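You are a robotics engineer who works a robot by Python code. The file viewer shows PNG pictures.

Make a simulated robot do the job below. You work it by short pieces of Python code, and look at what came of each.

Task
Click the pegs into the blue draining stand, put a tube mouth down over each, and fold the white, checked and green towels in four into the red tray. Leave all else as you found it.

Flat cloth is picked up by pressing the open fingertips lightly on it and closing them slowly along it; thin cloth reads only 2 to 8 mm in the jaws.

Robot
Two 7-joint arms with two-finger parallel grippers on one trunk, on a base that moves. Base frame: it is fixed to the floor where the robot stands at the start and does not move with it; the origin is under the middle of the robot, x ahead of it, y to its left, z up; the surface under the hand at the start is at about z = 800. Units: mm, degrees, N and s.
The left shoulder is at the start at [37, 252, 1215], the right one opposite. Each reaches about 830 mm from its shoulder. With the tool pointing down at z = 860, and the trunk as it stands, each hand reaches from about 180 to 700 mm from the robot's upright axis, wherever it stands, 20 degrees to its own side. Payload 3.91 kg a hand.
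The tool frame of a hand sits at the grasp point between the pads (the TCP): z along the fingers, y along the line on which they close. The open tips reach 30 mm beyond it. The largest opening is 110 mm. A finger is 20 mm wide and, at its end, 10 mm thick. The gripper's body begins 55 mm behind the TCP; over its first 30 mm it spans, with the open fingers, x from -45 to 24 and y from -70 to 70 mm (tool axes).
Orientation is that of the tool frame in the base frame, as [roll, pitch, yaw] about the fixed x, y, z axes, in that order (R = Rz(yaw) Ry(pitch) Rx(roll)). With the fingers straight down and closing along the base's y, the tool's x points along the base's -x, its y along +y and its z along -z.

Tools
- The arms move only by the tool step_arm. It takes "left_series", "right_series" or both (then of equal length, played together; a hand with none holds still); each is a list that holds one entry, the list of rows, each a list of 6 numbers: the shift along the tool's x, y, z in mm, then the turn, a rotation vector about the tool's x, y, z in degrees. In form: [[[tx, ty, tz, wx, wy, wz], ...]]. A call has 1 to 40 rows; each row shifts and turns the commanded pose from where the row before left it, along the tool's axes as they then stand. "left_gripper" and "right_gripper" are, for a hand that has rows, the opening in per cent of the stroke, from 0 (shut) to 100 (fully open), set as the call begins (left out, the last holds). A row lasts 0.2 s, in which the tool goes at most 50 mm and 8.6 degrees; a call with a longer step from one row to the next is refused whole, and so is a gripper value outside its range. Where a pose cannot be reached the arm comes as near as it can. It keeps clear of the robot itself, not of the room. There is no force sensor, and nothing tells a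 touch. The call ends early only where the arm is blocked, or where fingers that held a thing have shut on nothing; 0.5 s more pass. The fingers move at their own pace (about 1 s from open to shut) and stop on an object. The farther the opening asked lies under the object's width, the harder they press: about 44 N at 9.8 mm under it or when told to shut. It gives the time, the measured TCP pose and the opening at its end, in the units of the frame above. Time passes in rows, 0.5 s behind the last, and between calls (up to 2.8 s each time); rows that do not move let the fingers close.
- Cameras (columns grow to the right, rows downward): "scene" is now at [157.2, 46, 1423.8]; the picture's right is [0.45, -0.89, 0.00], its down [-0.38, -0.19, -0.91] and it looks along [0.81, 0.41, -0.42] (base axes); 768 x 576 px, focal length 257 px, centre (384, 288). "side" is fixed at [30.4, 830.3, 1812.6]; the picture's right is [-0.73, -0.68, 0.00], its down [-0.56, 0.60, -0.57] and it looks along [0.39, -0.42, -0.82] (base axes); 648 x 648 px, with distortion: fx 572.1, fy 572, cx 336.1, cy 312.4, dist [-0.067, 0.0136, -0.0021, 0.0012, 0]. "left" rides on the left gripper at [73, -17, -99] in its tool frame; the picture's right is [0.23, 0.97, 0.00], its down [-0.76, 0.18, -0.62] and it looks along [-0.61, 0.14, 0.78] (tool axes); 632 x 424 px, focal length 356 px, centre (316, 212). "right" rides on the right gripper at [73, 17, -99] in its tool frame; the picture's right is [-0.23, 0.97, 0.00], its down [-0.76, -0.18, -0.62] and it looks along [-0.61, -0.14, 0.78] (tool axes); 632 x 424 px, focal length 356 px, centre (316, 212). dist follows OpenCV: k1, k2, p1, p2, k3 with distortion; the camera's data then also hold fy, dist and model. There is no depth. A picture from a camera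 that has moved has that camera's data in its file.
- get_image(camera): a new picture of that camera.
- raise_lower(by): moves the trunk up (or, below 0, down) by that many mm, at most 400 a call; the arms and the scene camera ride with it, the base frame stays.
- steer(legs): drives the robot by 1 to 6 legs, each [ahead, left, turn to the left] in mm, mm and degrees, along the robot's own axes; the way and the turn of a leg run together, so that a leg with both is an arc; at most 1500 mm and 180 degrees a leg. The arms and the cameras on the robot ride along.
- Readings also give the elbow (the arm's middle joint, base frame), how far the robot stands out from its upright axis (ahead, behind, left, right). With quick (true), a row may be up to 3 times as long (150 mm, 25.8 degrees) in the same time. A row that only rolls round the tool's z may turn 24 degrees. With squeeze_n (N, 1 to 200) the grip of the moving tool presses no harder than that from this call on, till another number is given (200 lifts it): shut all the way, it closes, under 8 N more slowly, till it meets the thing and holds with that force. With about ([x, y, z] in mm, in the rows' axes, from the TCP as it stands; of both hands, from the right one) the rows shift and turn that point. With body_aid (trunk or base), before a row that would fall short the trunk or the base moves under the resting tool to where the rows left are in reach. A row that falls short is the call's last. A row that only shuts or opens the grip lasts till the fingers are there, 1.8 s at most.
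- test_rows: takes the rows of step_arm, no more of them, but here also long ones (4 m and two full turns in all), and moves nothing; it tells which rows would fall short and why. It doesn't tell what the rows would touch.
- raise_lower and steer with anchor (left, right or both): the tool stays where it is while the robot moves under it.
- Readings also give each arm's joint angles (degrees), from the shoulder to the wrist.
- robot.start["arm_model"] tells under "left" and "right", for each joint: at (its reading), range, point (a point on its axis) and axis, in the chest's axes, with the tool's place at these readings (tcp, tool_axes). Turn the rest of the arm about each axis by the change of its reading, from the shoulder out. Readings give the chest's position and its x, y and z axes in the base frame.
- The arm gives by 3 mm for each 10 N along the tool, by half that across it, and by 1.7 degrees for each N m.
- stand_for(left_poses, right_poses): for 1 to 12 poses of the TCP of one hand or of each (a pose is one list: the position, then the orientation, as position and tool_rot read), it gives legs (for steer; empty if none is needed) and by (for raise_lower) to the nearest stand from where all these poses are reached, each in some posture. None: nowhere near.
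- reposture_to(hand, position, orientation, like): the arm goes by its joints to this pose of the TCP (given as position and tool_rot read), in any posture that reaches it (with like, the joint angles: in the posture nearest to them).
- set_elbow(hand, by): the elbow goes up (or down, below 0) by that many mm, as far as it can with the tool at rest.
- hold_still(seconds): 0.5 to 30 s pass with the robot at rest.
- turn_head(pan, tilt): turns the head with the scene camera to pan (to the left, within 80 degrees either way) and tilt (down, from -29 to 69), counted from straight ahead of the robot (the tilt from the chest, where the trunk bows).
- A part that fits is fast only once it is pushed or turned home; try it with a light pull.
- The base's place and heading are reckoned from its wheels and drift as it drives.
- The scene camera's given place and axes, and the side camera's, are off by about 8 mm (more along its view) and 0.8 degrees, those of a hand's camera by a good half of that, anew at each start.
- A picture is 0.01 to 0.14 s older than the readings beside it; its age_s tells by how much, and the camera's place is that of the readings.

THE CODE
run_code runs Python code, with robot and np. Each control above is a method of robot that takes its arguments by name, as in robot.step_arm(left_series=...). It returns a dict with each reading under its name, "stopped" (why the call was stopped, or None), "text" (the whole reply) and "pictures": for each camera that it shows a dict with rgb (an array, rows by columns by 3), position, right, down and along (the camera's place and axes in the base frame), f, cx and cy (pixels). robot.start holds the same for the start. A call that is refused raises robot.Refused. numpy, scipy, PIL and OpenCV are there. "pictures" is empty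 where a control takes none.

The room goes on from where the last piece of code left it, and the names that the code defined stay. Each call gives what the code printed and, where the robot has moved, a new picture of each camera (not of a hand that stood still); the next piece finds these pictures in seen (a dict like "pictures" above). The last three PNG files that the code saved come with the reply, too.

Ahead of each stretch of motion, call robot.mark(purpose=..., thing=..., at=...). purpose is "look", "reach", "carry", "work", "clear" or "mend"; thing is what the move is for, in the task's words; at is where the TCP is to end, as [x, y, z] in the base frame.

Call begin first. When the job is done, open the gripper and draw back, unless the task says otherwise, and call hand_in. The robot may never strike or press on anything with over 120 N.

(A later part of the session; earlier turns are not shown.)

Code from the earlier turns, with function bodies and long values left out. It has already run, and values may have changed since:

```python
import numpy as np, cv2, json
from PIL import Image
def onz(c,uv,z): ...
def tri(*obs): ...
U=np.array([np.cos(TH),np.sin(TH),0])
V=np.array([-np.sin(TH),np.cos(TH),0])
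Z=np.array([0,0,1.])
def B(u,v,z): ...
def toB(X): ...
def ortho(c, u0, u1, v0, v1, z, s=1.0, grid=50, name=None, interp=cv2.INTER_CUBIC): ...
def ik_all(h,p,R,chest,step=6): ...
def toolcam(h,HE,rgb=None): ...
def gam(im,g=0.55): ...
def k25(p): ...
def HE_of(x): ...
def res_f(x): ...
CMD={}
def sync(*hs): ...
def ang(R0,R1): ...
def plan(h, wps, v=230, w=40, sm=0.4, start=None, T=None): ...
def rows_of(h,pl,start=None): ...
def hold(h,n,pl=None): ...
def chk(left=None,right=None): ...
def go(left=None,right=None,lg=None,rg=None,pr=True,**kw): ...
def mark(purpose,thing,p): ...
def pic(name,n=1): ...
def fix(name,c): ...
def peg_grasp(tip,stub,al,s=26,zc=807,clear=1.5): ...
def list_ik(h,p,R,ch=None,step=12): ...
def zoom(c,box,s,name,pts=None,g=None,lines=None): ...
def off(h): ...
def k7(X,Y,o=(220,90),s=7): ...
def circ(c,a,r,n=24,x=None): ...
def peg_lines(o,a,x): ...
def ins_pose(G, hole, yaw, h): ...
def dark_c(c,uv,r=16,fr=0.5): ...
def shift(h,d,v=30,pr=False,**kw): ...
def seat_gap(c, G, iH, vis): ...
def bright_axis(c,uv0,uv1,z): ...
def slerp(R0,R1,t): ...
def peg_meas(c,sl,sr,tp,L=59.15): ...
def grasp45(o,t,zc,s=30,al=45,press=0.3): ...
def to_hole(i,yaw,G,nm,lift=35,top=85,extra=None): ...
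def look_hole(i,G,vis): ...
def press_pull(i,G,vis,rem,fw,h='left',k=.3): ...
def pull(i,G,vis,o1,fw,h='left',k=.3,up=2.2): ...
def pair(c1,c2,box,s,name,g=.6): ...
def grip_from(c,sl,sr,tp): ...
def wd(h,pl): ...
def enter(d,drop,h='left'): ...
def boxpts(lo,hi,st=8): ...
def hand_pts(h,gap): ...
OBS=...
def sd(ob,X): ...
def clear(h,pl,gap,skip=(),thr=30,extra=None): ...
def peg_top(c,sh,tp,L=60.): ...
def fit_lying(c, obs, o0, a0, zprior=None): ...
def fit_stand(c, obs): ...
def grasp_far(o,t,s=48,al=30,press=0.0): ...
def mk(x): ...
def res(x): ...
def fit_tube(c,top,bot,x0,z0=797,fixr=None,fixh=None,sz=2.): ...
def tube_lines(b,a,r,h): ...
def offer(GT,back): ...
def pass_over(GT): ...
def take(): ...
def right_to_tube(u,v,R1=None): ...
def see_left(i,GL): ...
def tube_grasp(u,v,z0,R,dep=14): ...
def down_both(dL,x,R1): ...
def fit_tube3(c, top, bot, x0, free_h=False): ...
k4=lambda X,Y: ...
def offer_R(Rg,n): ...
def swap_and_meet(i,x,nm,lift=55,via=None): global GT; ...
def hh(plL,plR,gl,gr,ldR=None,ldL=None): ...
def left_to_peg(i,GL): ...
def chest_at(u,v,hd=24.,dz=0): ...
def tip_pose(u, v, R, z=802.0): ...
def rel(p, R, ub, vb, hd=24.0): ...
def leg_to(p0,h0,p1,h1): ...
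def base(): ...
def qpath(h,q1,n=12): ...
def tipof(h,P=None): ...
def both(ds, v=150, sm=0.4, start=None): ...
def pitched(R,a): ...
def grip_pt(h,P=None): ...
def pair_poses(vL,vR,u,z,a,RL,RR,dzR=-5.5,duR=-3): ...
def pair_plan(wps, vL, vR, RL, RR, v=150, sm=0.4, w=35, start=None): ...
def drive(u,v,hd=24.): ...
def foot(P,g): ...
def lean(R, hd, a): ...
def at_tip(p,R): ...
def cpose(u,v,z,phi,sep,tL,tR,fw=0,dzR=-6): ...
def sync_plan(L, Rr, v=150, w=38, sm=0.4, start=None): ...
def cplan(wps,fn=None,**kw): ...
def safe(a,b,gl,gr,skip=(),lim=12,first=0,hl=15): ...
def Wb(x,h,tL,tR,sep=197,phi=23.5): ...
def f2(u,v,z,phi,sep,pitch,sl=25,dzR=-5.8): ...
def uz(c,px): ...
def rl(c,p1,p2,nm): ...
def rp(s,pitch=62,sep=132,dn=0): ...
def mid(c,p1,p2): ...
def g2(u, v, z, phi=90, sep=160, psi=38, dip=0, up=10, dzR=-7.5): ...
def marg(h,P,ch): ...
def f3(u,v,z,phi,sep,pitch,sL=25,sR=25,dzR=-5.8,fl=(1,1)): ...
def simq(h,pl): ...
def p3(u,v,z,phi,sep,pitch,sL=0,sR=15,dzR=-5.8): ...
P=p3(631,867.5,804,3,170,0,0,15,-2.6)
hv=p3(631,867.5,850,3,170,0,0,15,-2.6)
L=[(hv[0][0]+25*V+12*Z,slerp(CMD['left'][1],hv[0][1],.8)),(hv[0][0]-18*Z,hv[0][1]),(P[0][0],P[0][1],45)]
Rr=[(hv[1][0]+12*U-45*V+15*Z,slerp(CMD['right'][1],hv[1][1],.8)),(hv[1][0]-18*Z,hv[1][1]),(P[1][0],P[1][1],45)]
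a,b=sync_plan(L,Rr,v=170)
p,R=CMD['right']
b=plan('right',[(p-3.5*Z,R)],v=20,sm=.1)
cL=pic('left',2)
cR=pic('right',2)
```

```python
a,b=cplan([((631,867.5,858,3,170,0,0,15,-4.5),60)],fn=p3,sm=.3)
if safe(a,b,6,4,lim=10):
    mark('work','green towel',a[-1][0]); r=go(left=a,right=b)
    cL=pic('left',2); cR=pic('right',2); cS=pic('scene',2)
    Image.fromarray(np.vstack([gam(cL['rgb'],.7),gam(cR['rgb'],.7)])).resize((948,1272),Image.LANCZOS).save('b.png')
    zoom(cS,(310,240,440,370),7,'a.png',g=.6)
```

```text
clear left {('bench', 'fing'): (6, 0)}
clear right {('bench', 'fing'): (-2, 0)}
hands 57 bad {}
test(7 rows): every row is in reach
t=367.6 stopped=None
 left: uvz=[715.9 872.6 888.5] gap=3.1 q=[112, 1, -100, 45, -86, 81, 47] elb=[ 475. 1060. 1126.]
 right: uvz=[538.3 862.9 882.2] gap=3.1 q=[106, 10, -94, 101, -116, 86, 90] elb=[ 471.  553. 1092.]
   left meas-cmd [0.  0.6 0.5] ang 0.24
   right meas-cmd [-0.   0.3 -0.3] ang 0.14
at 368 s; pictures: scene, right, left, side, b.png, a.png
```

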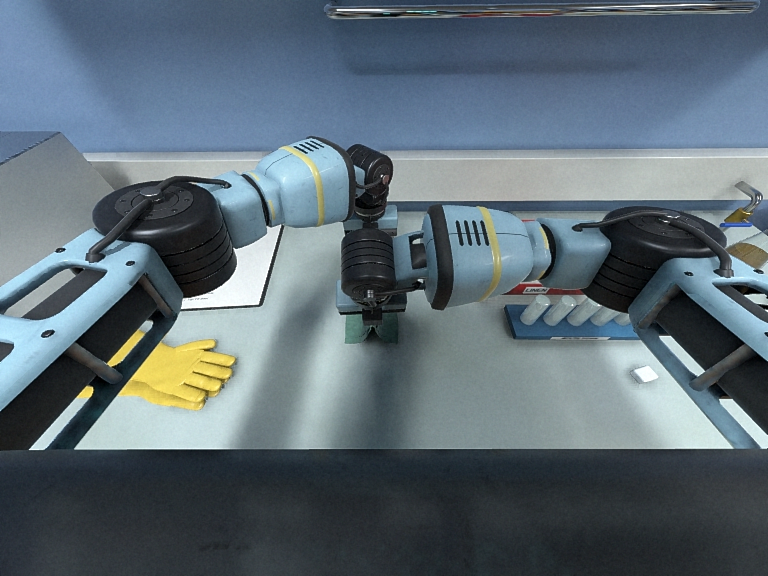

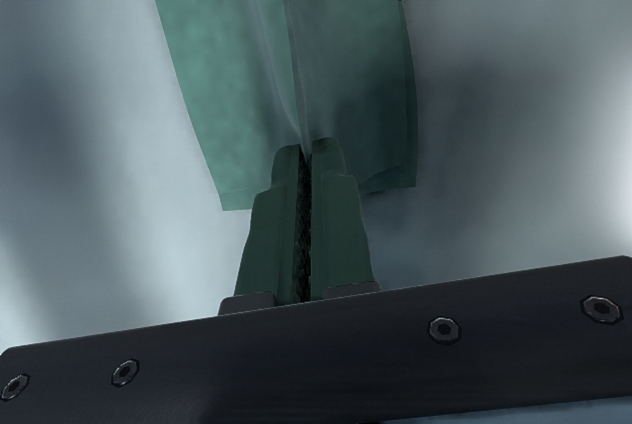

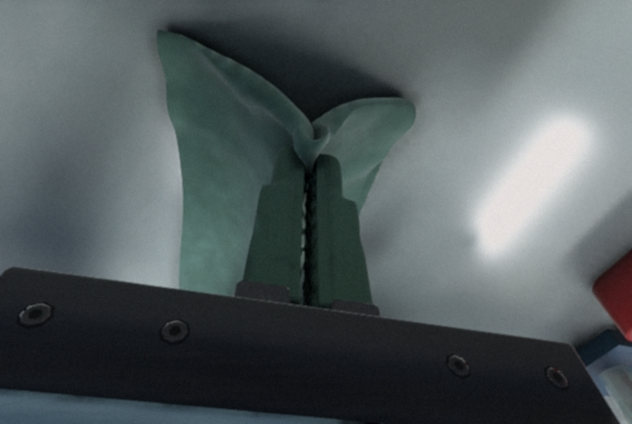

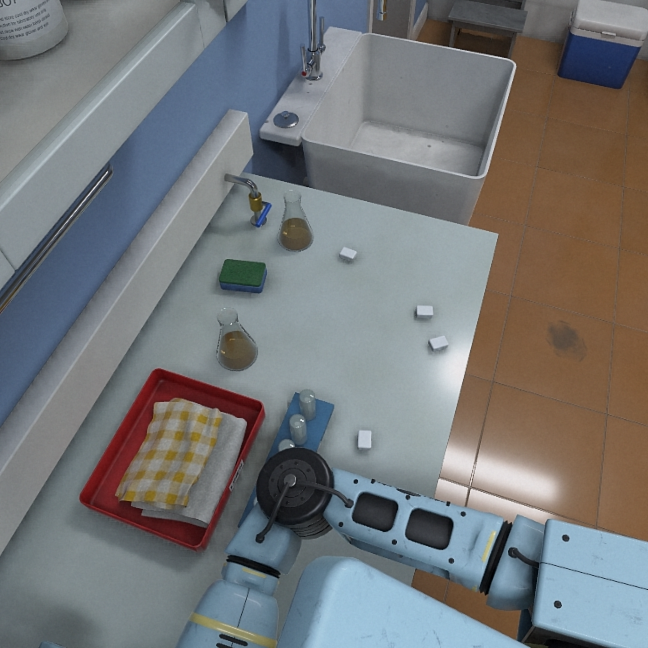

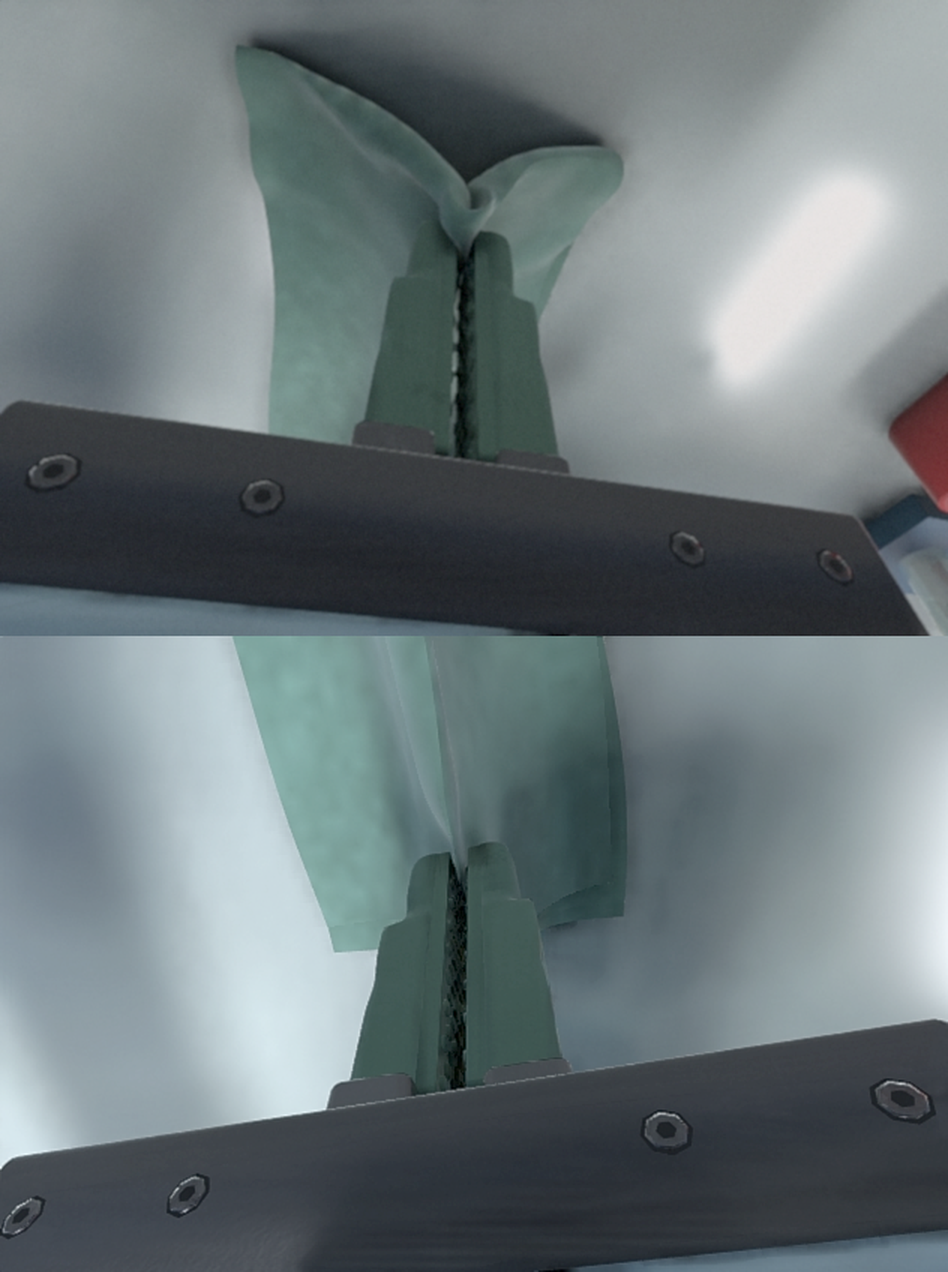

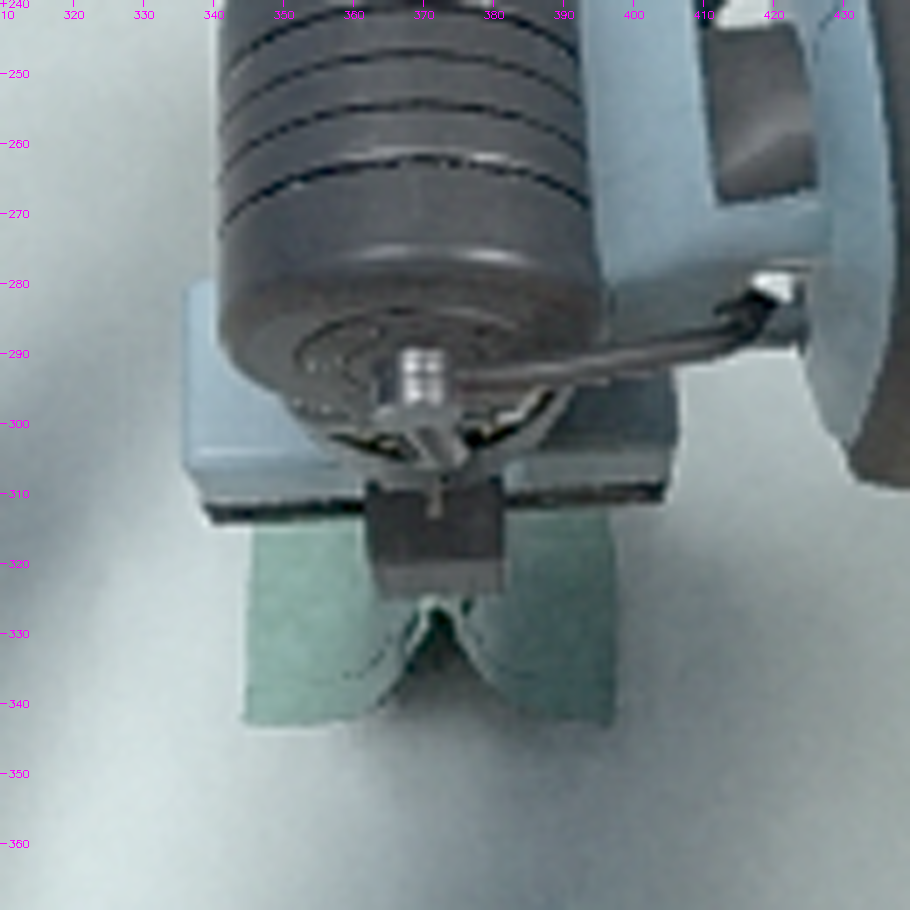

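```python
for sL in (0,10):
    a,b=cplan([((631,867.5,935,3,169,0,0,15,-4.5),100),((650,862,972,45,169,3,sL/2,15,-5),150),((715,835,975,90,169,12,sL,15,-5.8),150)],fn=p3)
    a2,b2=cplan([((812,790,925,90,169,20,sL,15),150),((735,790,850,90,169,44,sL,15),150)],fn=p3,start={'left':a[-1],'right':b[-1]})
    print(sL,safe(a,b,4,4,lim=10),chk(left=a+a2,right=b+b2))
    for h,pl in (('left',a+a2),('right',b+b2)):
        s=simq(h,pl); print(h,[ (s[i][0].round().astype(int).tolist(),s[i][1].round().tolist()) for i in (len(a)-1,len(a)+len(a2)//2,-1)],'J7max',max(abs(x[0][6]) for x in s).round())
cD=pic('side',6); zoom(cD,(70,355,280,560),5,'a.png')
```

```text
clear left {}
clear right {}
hands 44 bad {}
test(18 rows): every row is in reach
test(28 rows): every row is in reach
0 True True
left [([126, 17, -100, 72, -88, 79, 146], [466.0, 1151.0, 1205.0]), ([118, 5, -106, 57, -101, 63, 148], [477.0, 1086.0, 1158.0]), ([117, 12, -117, 87, -137, 60, 188], [474.0, 1129.0, 1145.0])] J7max 188.0
right [([114, 24, -83, 76, -93, 77, -40], [459.0, 471.0, 1148.0]), ([107, 26, -86, 69, -104, 58, -49], [452.0, 462.0, 1107.0]), ([97, 37, -91, 95, -144, 47, -18], [411.0, 403.0, 1060.0])] J7max 90.0
clear left {}
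clear right {}
hands 50 bad {}
test(18 rows): every row is in reach
test(28 rows): every row is in reach
10 True True
left [([123, 22, -97, 75, -85, 73, 142], [460.0, 1183.0, 1193.0]), ([116, 12, -102, 61, -99, 55, 143], [475.0, 1122.0, 1150.0]), ([112, 20, -112, 90, -142, 51, 184], [465.0, 1171.0, 1125.0])] J7max 184.0
right [([114, 24, -83, 76, -93, 77, -40], [459.0, 471.0, 1148.0]), ([107, 26, -86, 69, -104, 58, -49], [452.0, 462.0, 1107.0]), ([97, 37, -91, 95, -144, 47, -18], [411.0, 403.0, 1060.0])] J7max 90.0
at 368 s; pictures: scene, side, a.png
```

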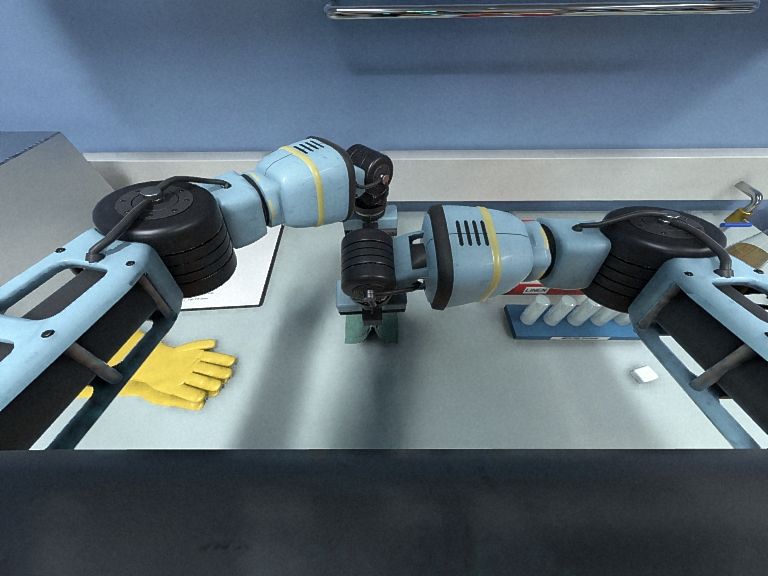

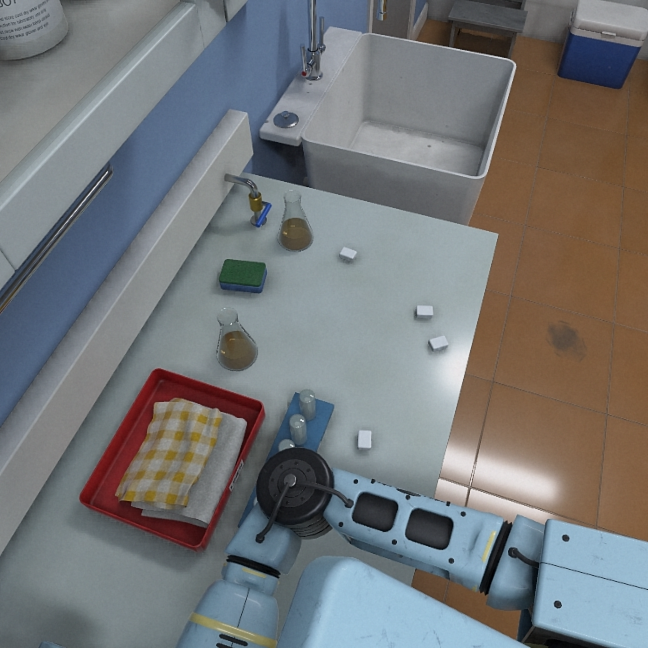

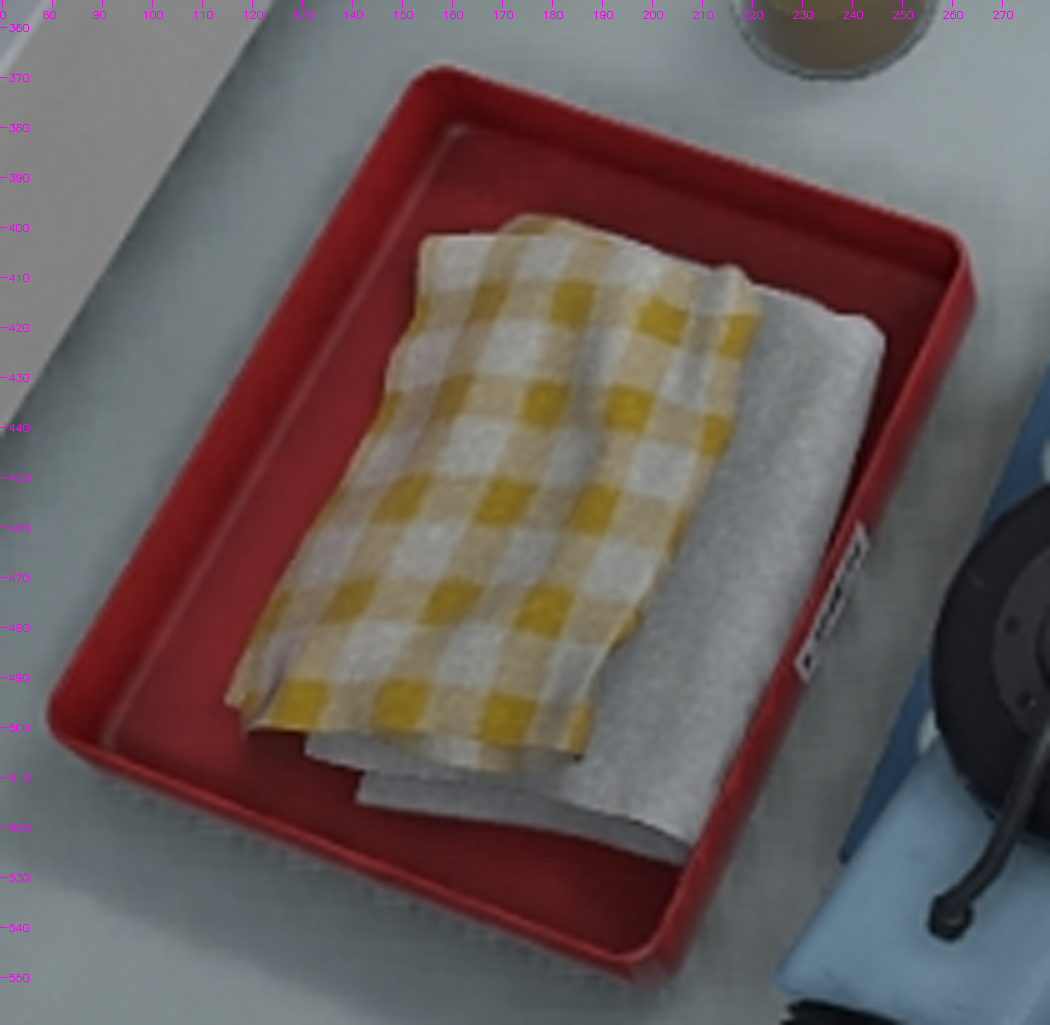

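```python
for bv in (540,490,440):
  ch=chest_at(86,bv)
  for sL in (5,15,25):
    P=p3(735,487,850,90,169,42,sL,15)
    s=[t for t in ik_all('left',*P[0],ch,step=4) if t[1][5]>0 and 100<t[1][6]<166 and t[0]>5]
    if s:
        t=max(s,key=lambda t:t[2][2]); print(bv,sL,len(s),'highest elbow',toB(t[2]).round(),t[1].round())
    else: print(bv,sL,'none')
```

```text
540 5 5 highest elbow [ 451.  866. 1033.] [  93.   18.  -84.   87. -150.   70.  165.]
540 15 11 highest elbow [ 450.  898. 1055.] [  97.   24.  -90.   90. -144.   55.  166.]
540 25 20 highest elbow [ 447.  920. 1075.] [ 102.   28.  -97.   90. -138.   39.  165.]
490 5 7 highest elbow [ 442.  860. 1047.] [  95.   26.  -87.   92. -147.   66.  165.]
490 15 14 highest elbow [ 438.  888. 1071.] [ 100.   31.  -94.   94. -142.   51.  166.]
490 25 22 highest elbow [ 433.  905. 1092.] [ 105.   34. -101.   93. -136.   34.  164.]
440 5 10 highest elbow [ 429.  850. 1064.] [  98.   33.  -90.   96. -145.   62.  165.]
440 15 18 highest elbow [ 422.  872. 1089.] [ 103.   38.  -98.   96. -139.   46.  165.]
440 25 23 highest elbow [ 422.  882. 1123.] [ 112.   39. -112.   94. -133.   26.  166.]
at 368 s; pictures: none, as the robot has not moved
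```

```python
a,b=cplan([((631,867.5,935,3,169,0,2,15,-4.5),100),((650,862,972,45,168,3,9,15,-5),150),((730,835,975,90,168,12,16,15,-5.8),150)],fn=p3)
if safe(a,b,4,4,lim=10):
    mark('carry','green towel',a[-1][0]); r=go(left=a,right=b)
    cL=pic('left',1); cR=pic('right',1); cS=pic('scene',1)
    Image.fromarray(np.vstack([gam(cL['rgb'],.7),gam(cR['rgb'],.7)])).resize((948,1272),Image.LANCZOS).save('b.png')
    zoom(cS,(300,150,470,290),6,'a.png',g=.7)
```

```text
clear left {}
clear right {}
hands 56 bad {}
test(18 rows): every row is in reach
t=371.8 stopped=None
 left: uvz=[ 724.2  927.9 1003.2] gap=3.1 q=[122, 23, -95, 72, -82, 69, 136] elb=[ 458. 1189. 1183.]
 right: uvz=[723.6 743.7 997.4] gap=3.1 q=[114, 22, -83, 72, -93, 77, -42] elb=[ 462.  483. 1147.]
   left meas-cmd [ 0.2  0.6 -0. ] ang 0.09
   right meas-cmd [-0.3  0.4 -0.1] ang 0.33
at 372 s; pictures: scene, right, left, side, b.png, a.png
```

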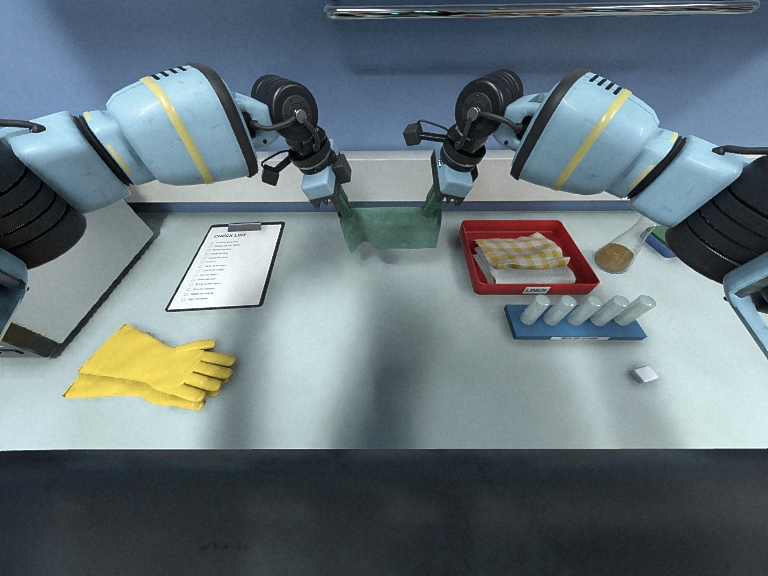

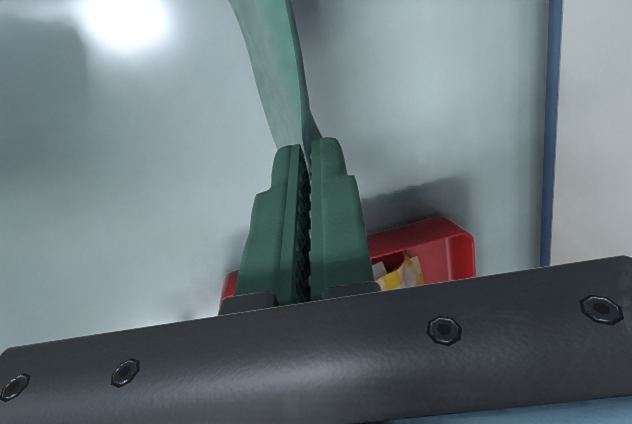

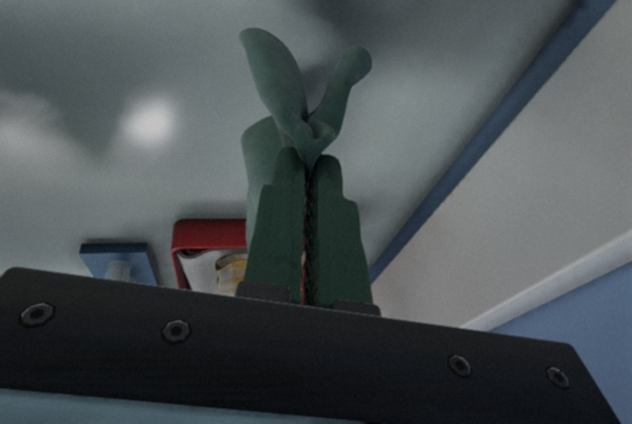

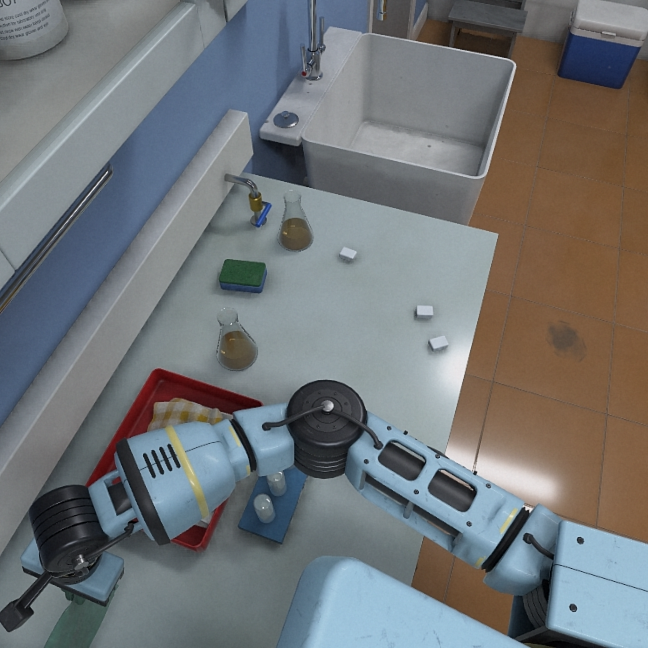

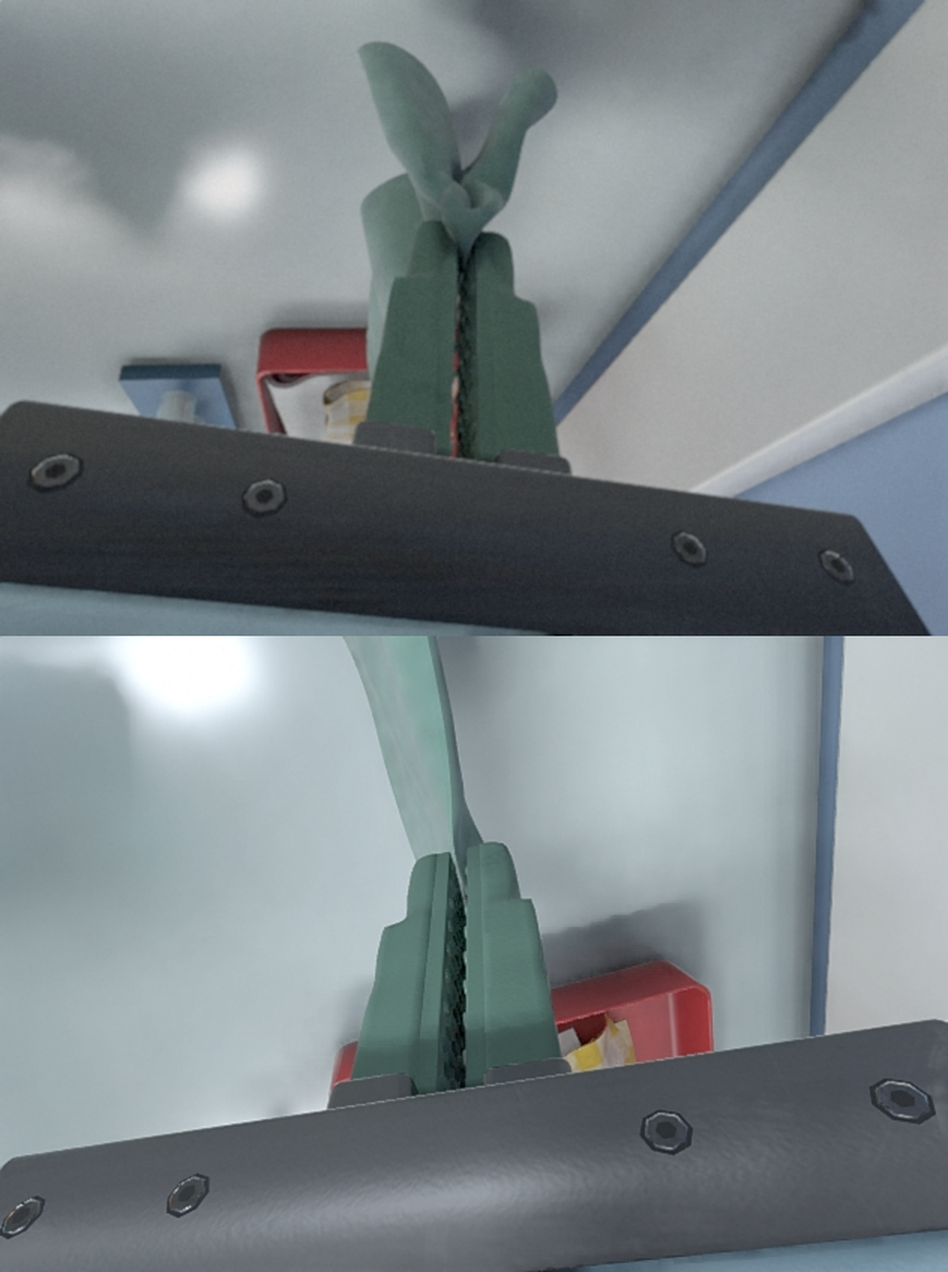

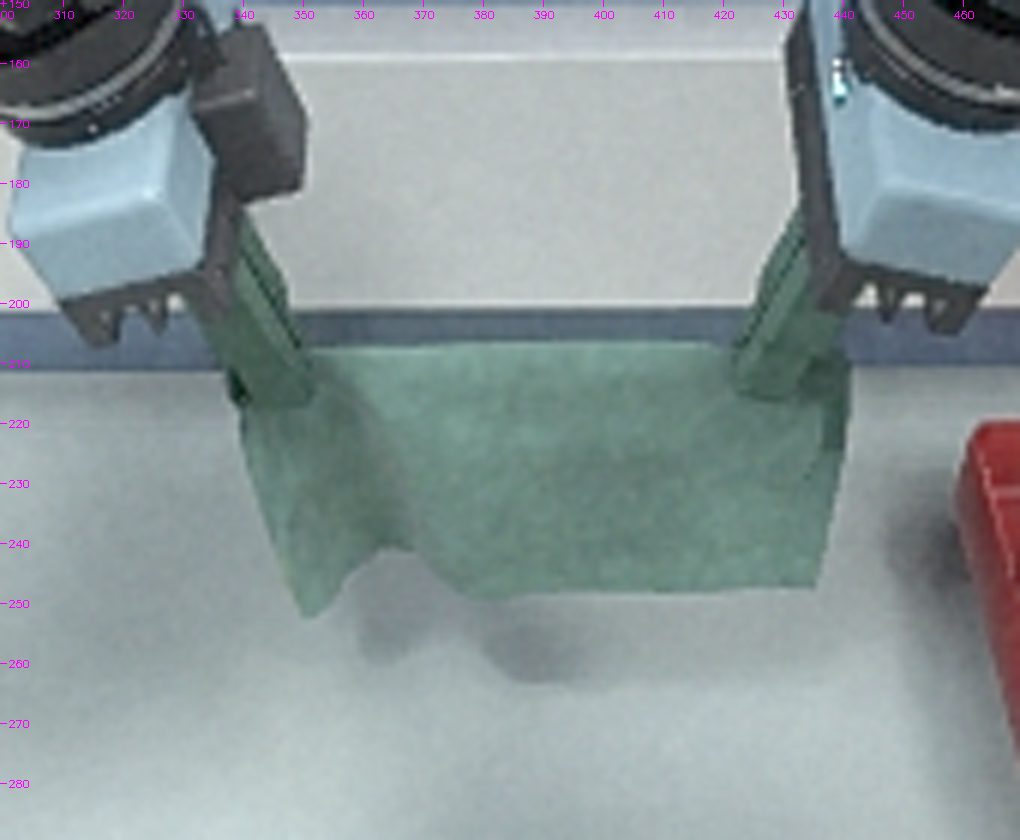

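```python
mark('carry','green towel',B(724,585,1003))
r=drive(85,490)
cL=pic('left',4); cR=pic('right',4); cS=pic('scene',4); cD=pic('side',4); G7={'L':cL,'R':cR,'S':cS,'D':cD}
Image.fromarray(np.vstack([gam(cL['rgb'],.75),gam(cR['rgb'],.75)])).resize((948,1272),Image.LANCZOS).save('b.png')
zoom(cS,(300,170,480,310),6,'a.png',g=.8)
print([toB(grip_pt(h)) for h in ('left','right')])
```

```text
None [ 88.8 481.1   0. ] 24.3
t=376.0 stopped=None
 left: uvz=[ 726.1  580.9 1003.7] gap=3.1 q=[122, 23, -95, 72, -82, 69, 136] elb=[ 459.  840. 1183.]
 right: uvz=[726.5 396.7 997.4] gap=3.1 q=[114, 22, -83, 72, -93, 77, -42] elb=[ 466.  134. 1147.]
[array([732.1, 572.6, 975.5]), array([732.5, 404.5, 969.1])]
at 377 s; pictures: scene, right, left, side, b.png, a.png
```

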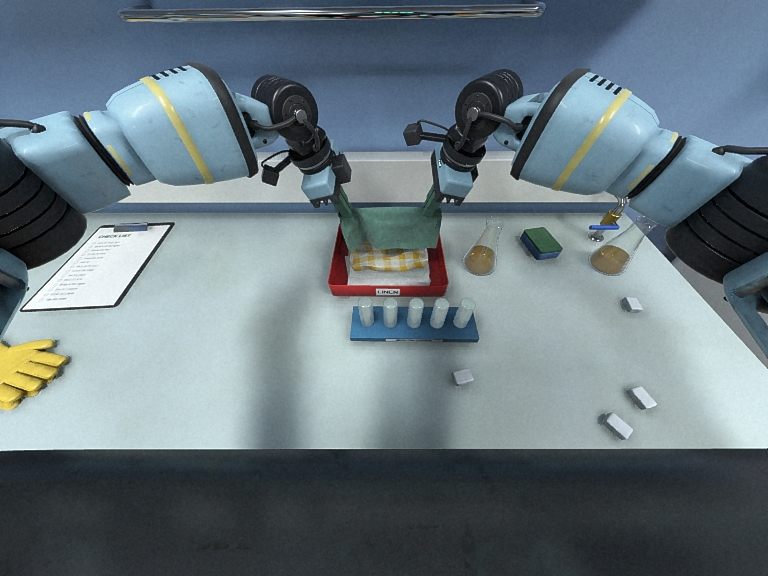

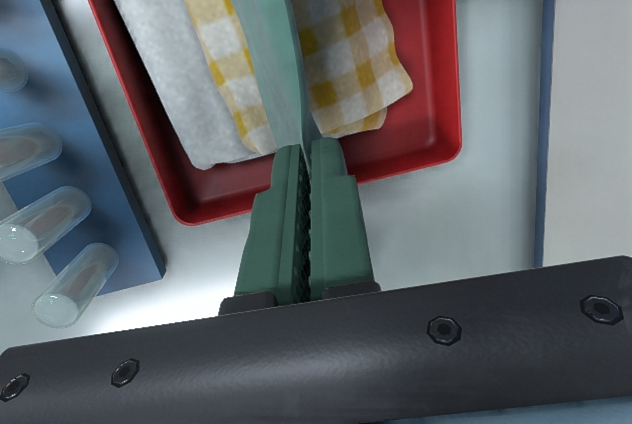

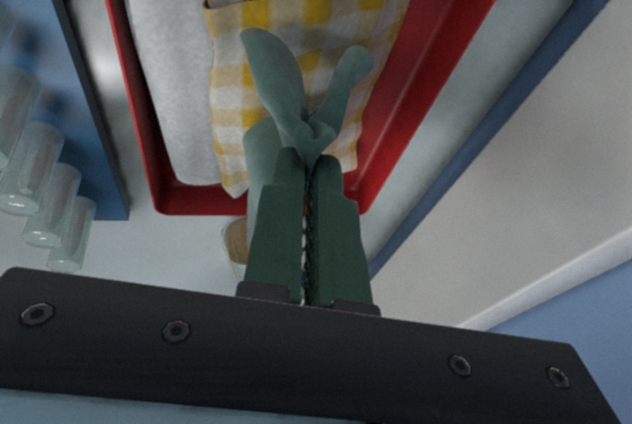

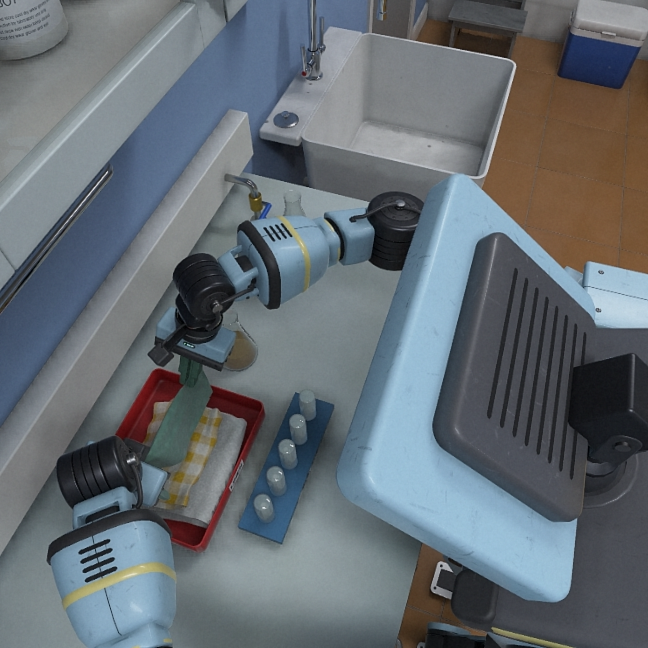

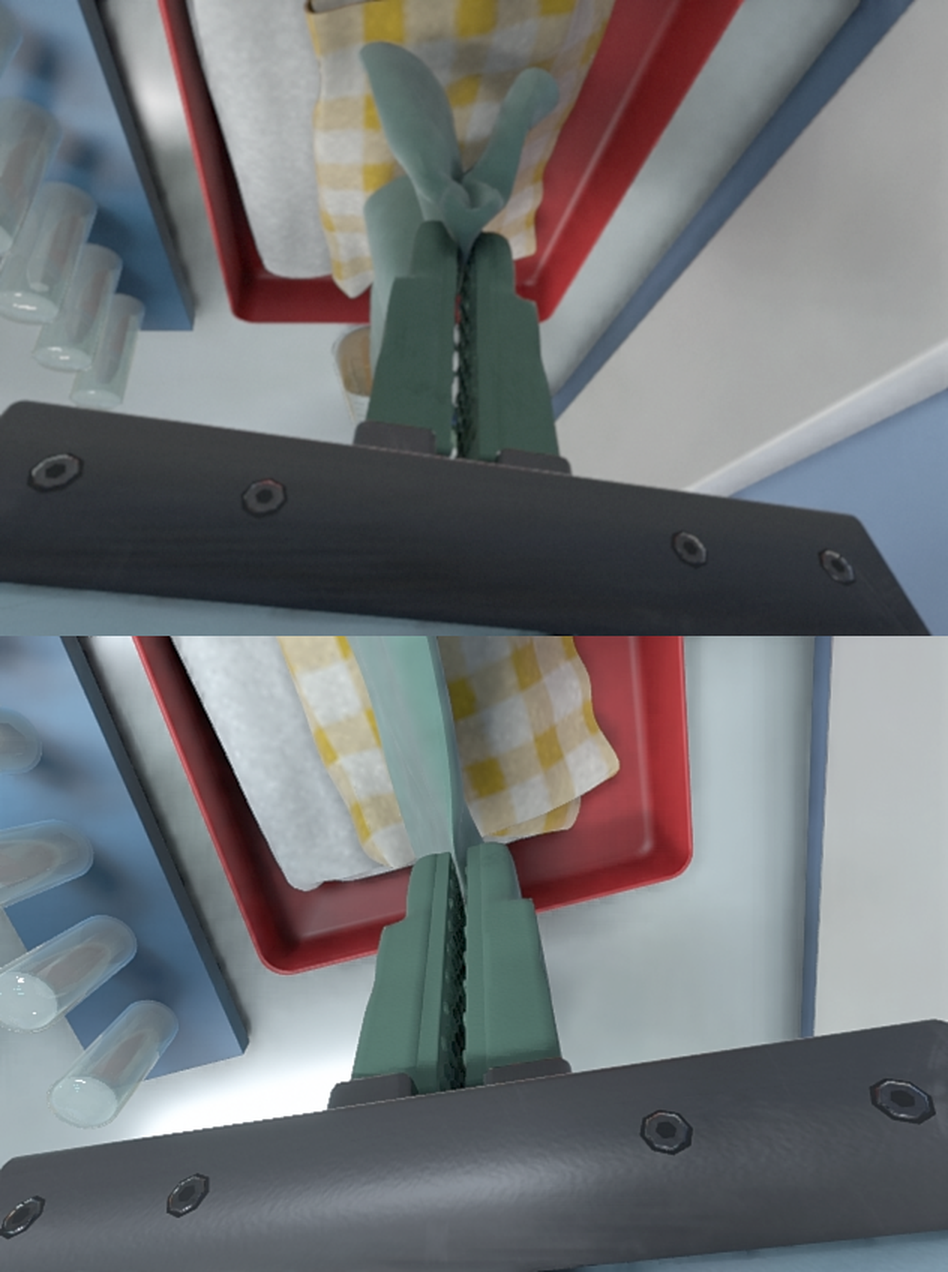

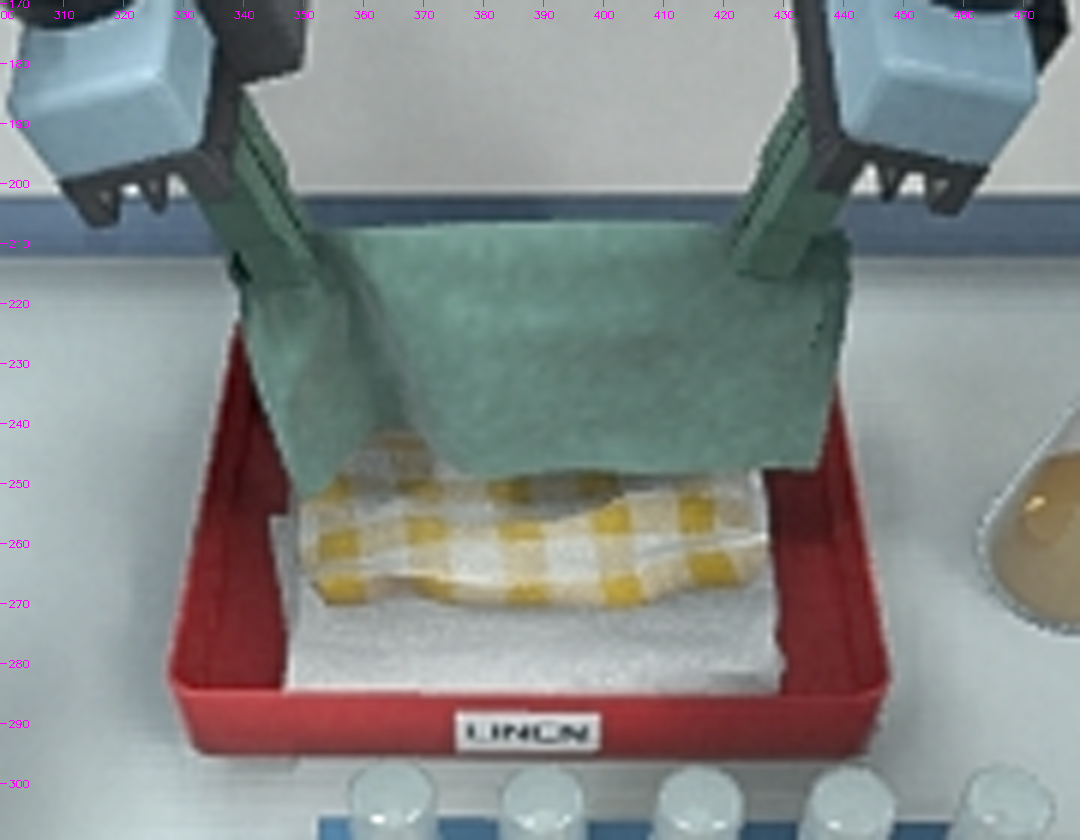

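```python
print('R rim',[toB(onz(cR,p,836)) for p in ((180,224),(461,156),(88,0),(455,0))])
print('L rim',[toB(onz(cL,p,842)) for p in ((157,213),(366,212),(106,0),(494,0))])
print('S rim',[toB(onz(cS,p,842)) for p in ((327.5,283),(447.5,283))])
print('tubes L',[toB(onz(cL,p,895)) for p in ((17,204),(42,237),(63,265))],'R',[toB(onz(cR,p,889)) for p in ((55,310),(17,243))])
for nm,p,q in (('near L corner',(246,29),(350.5,252)),):
    X,e=tri((cL,p),(cS,q)); print(nm,toB(X),np.round(e,1))
print('far L corner',[toB(onz(cL,(362,50),z)) for z in (885,895,905)])
for nm,p,q in (('chk far-right corner',(357,171),(413,87)),('chk near-right',(236,198),(262,152))):
    X,e=tri((cL,p),(cR,q)); print(nm,toB(X),np.round(e,1))
oL=ortho(cL,620,890,330,640,830,1.9); oR=ortho(cR,620,890,330,640,824,1.9)
Image.fromarray(np.hstack([gam(oL,.75),gam(oR,.75)])).save('a.png')
```

```text
R rim [array([633.3, 347.5, 836. ]), array([866.5, 341.8, 836. ]), array([633.5, 502.6, 836. ]), array([869.4, 455.7, 836. ])]
L rim [array([635.8, 339.6, 842. ]), array([873.7, 343.5, 842. ]), array([635.3, 557.9, 842. ]), array([873.9, 595.8, 842. ])]
S rim [array([654.2, 617.6, 842. ]), array([656. , 335.8, 842. ])]
tubes L [array([558.3, 429.7, 895. ]), array([558. , 382.6, 895. ]), array([557.5, 330.2, 895. ])] R [array([555.8, 330.8, 889. ]), array([557.9, 380.4, 889. ])]
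near L corner [714.4 568.5 879.5] [5.1 5.1]
far L corner [array([777. , 573.6, 885. ]), array([772.7, 579.4, 895. ]), array([768.3, 585.1, 905. ])]
chk far-right corner [839.6 404.6 828.7] [4.2 4.2]
chk near-right [712.9 390.6 858.4] [2. 2.]
at 377 s; pictures: a.png
```

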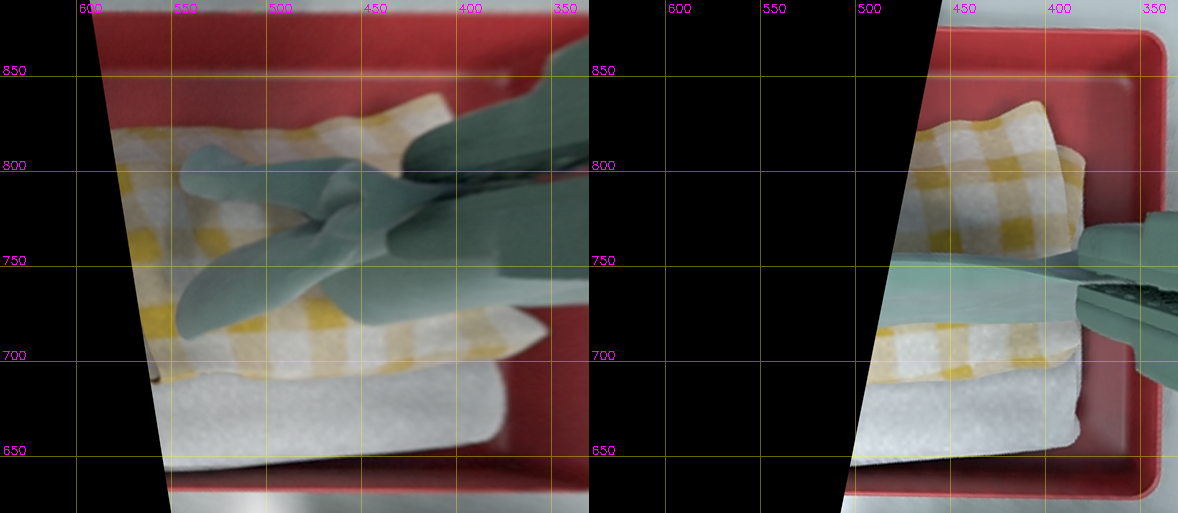

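```python
OBS['tray']=('box',(635,341,800),(874,626,842))
VT=493.
a,b=cplan([((800,VT,965,90,169,28,8,15),130),((820,VT,942,90,169,36,6,15),80)],fn=p3)
W2=[((806,VT,915,90,169,38,6,15),60),((785,VT,893,90,169,40,7,15),70),((760,VT,869,90,169,42,9,15),70),((738,VT,852,90,169,44,11,15),50)]
a2,b2=cplan(W2,fn=p3,start={'left':a[-1],'right':b[-1]})
ok2=safe(a+a2,b+b2,14,14,lim=8,skip=('tray',))
for h,pl in (('left',a+a2),('right',b+b2)):
    s=simq(h,pl); print(h,[ (s[i][0].round().astype(int).tolist(),s[i][1].round().tolist()) for i in (len(a)-1,-1)])
if ok2 and safe(a,b,4,4,lim=10):
    mark('carry','green towel',a[-1][0]); r=go(left=a,right=b)
    cL=pic('left',2); cR=pic('right',2); cS=pic('scene',2)
    Image.fromarray(np.vstack([gam(cL['rgb'],.75),gam(cR['rgb'],.75)])).resize((948,1272),Image.LANCZOS).save('b.png')
    zoom(cS,(300,170,480,310),6,'a.png',g=.8)
```

```text
clear left {}
clear right {('peg1', 'body'): (27, 19)}
hands 72 bad {}
test(20 rows): every row is in reach
left [([120, 18, -105, 68, -108, 53, 149], [469.0, 808.0, 1172.0]), ([111, 29, -110, 94, -143, 48, 179], [448.0, 870.0, 1121.0])]
right [([109, 20, -87, 68, -114, 54, -41], [467.0, 144.0, 1119.0]), ([98, 30, -92, 93, -146, 51, -14], [435.0, 91.0, 1059.0])]
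clear left {}
clear right {}
hands 72 bad {}
test(7 rows): every row is in reach
t=378.5 stopped=None
 left: uvz=[802.3 579.6 966.6] gap=3.1 q=[120, 18, -104, 68, -109, 53, 148] elb=[ 469.  808. 1170.]
 right: uvz=[803.5 399.9 959.6] gap=3.1 q=[109, 20, -87, 68, -114, 54, -42] elb=[ 468.  143. 1118.]
   left meas-cmd [-0.2 -1.1  0.5] ang 0.16
   right meas-cmd [ 0.5 -0.9 -0. ] ang 0.28
at 379 s; pictures: scene, right, left, side, b.png, a.png
```

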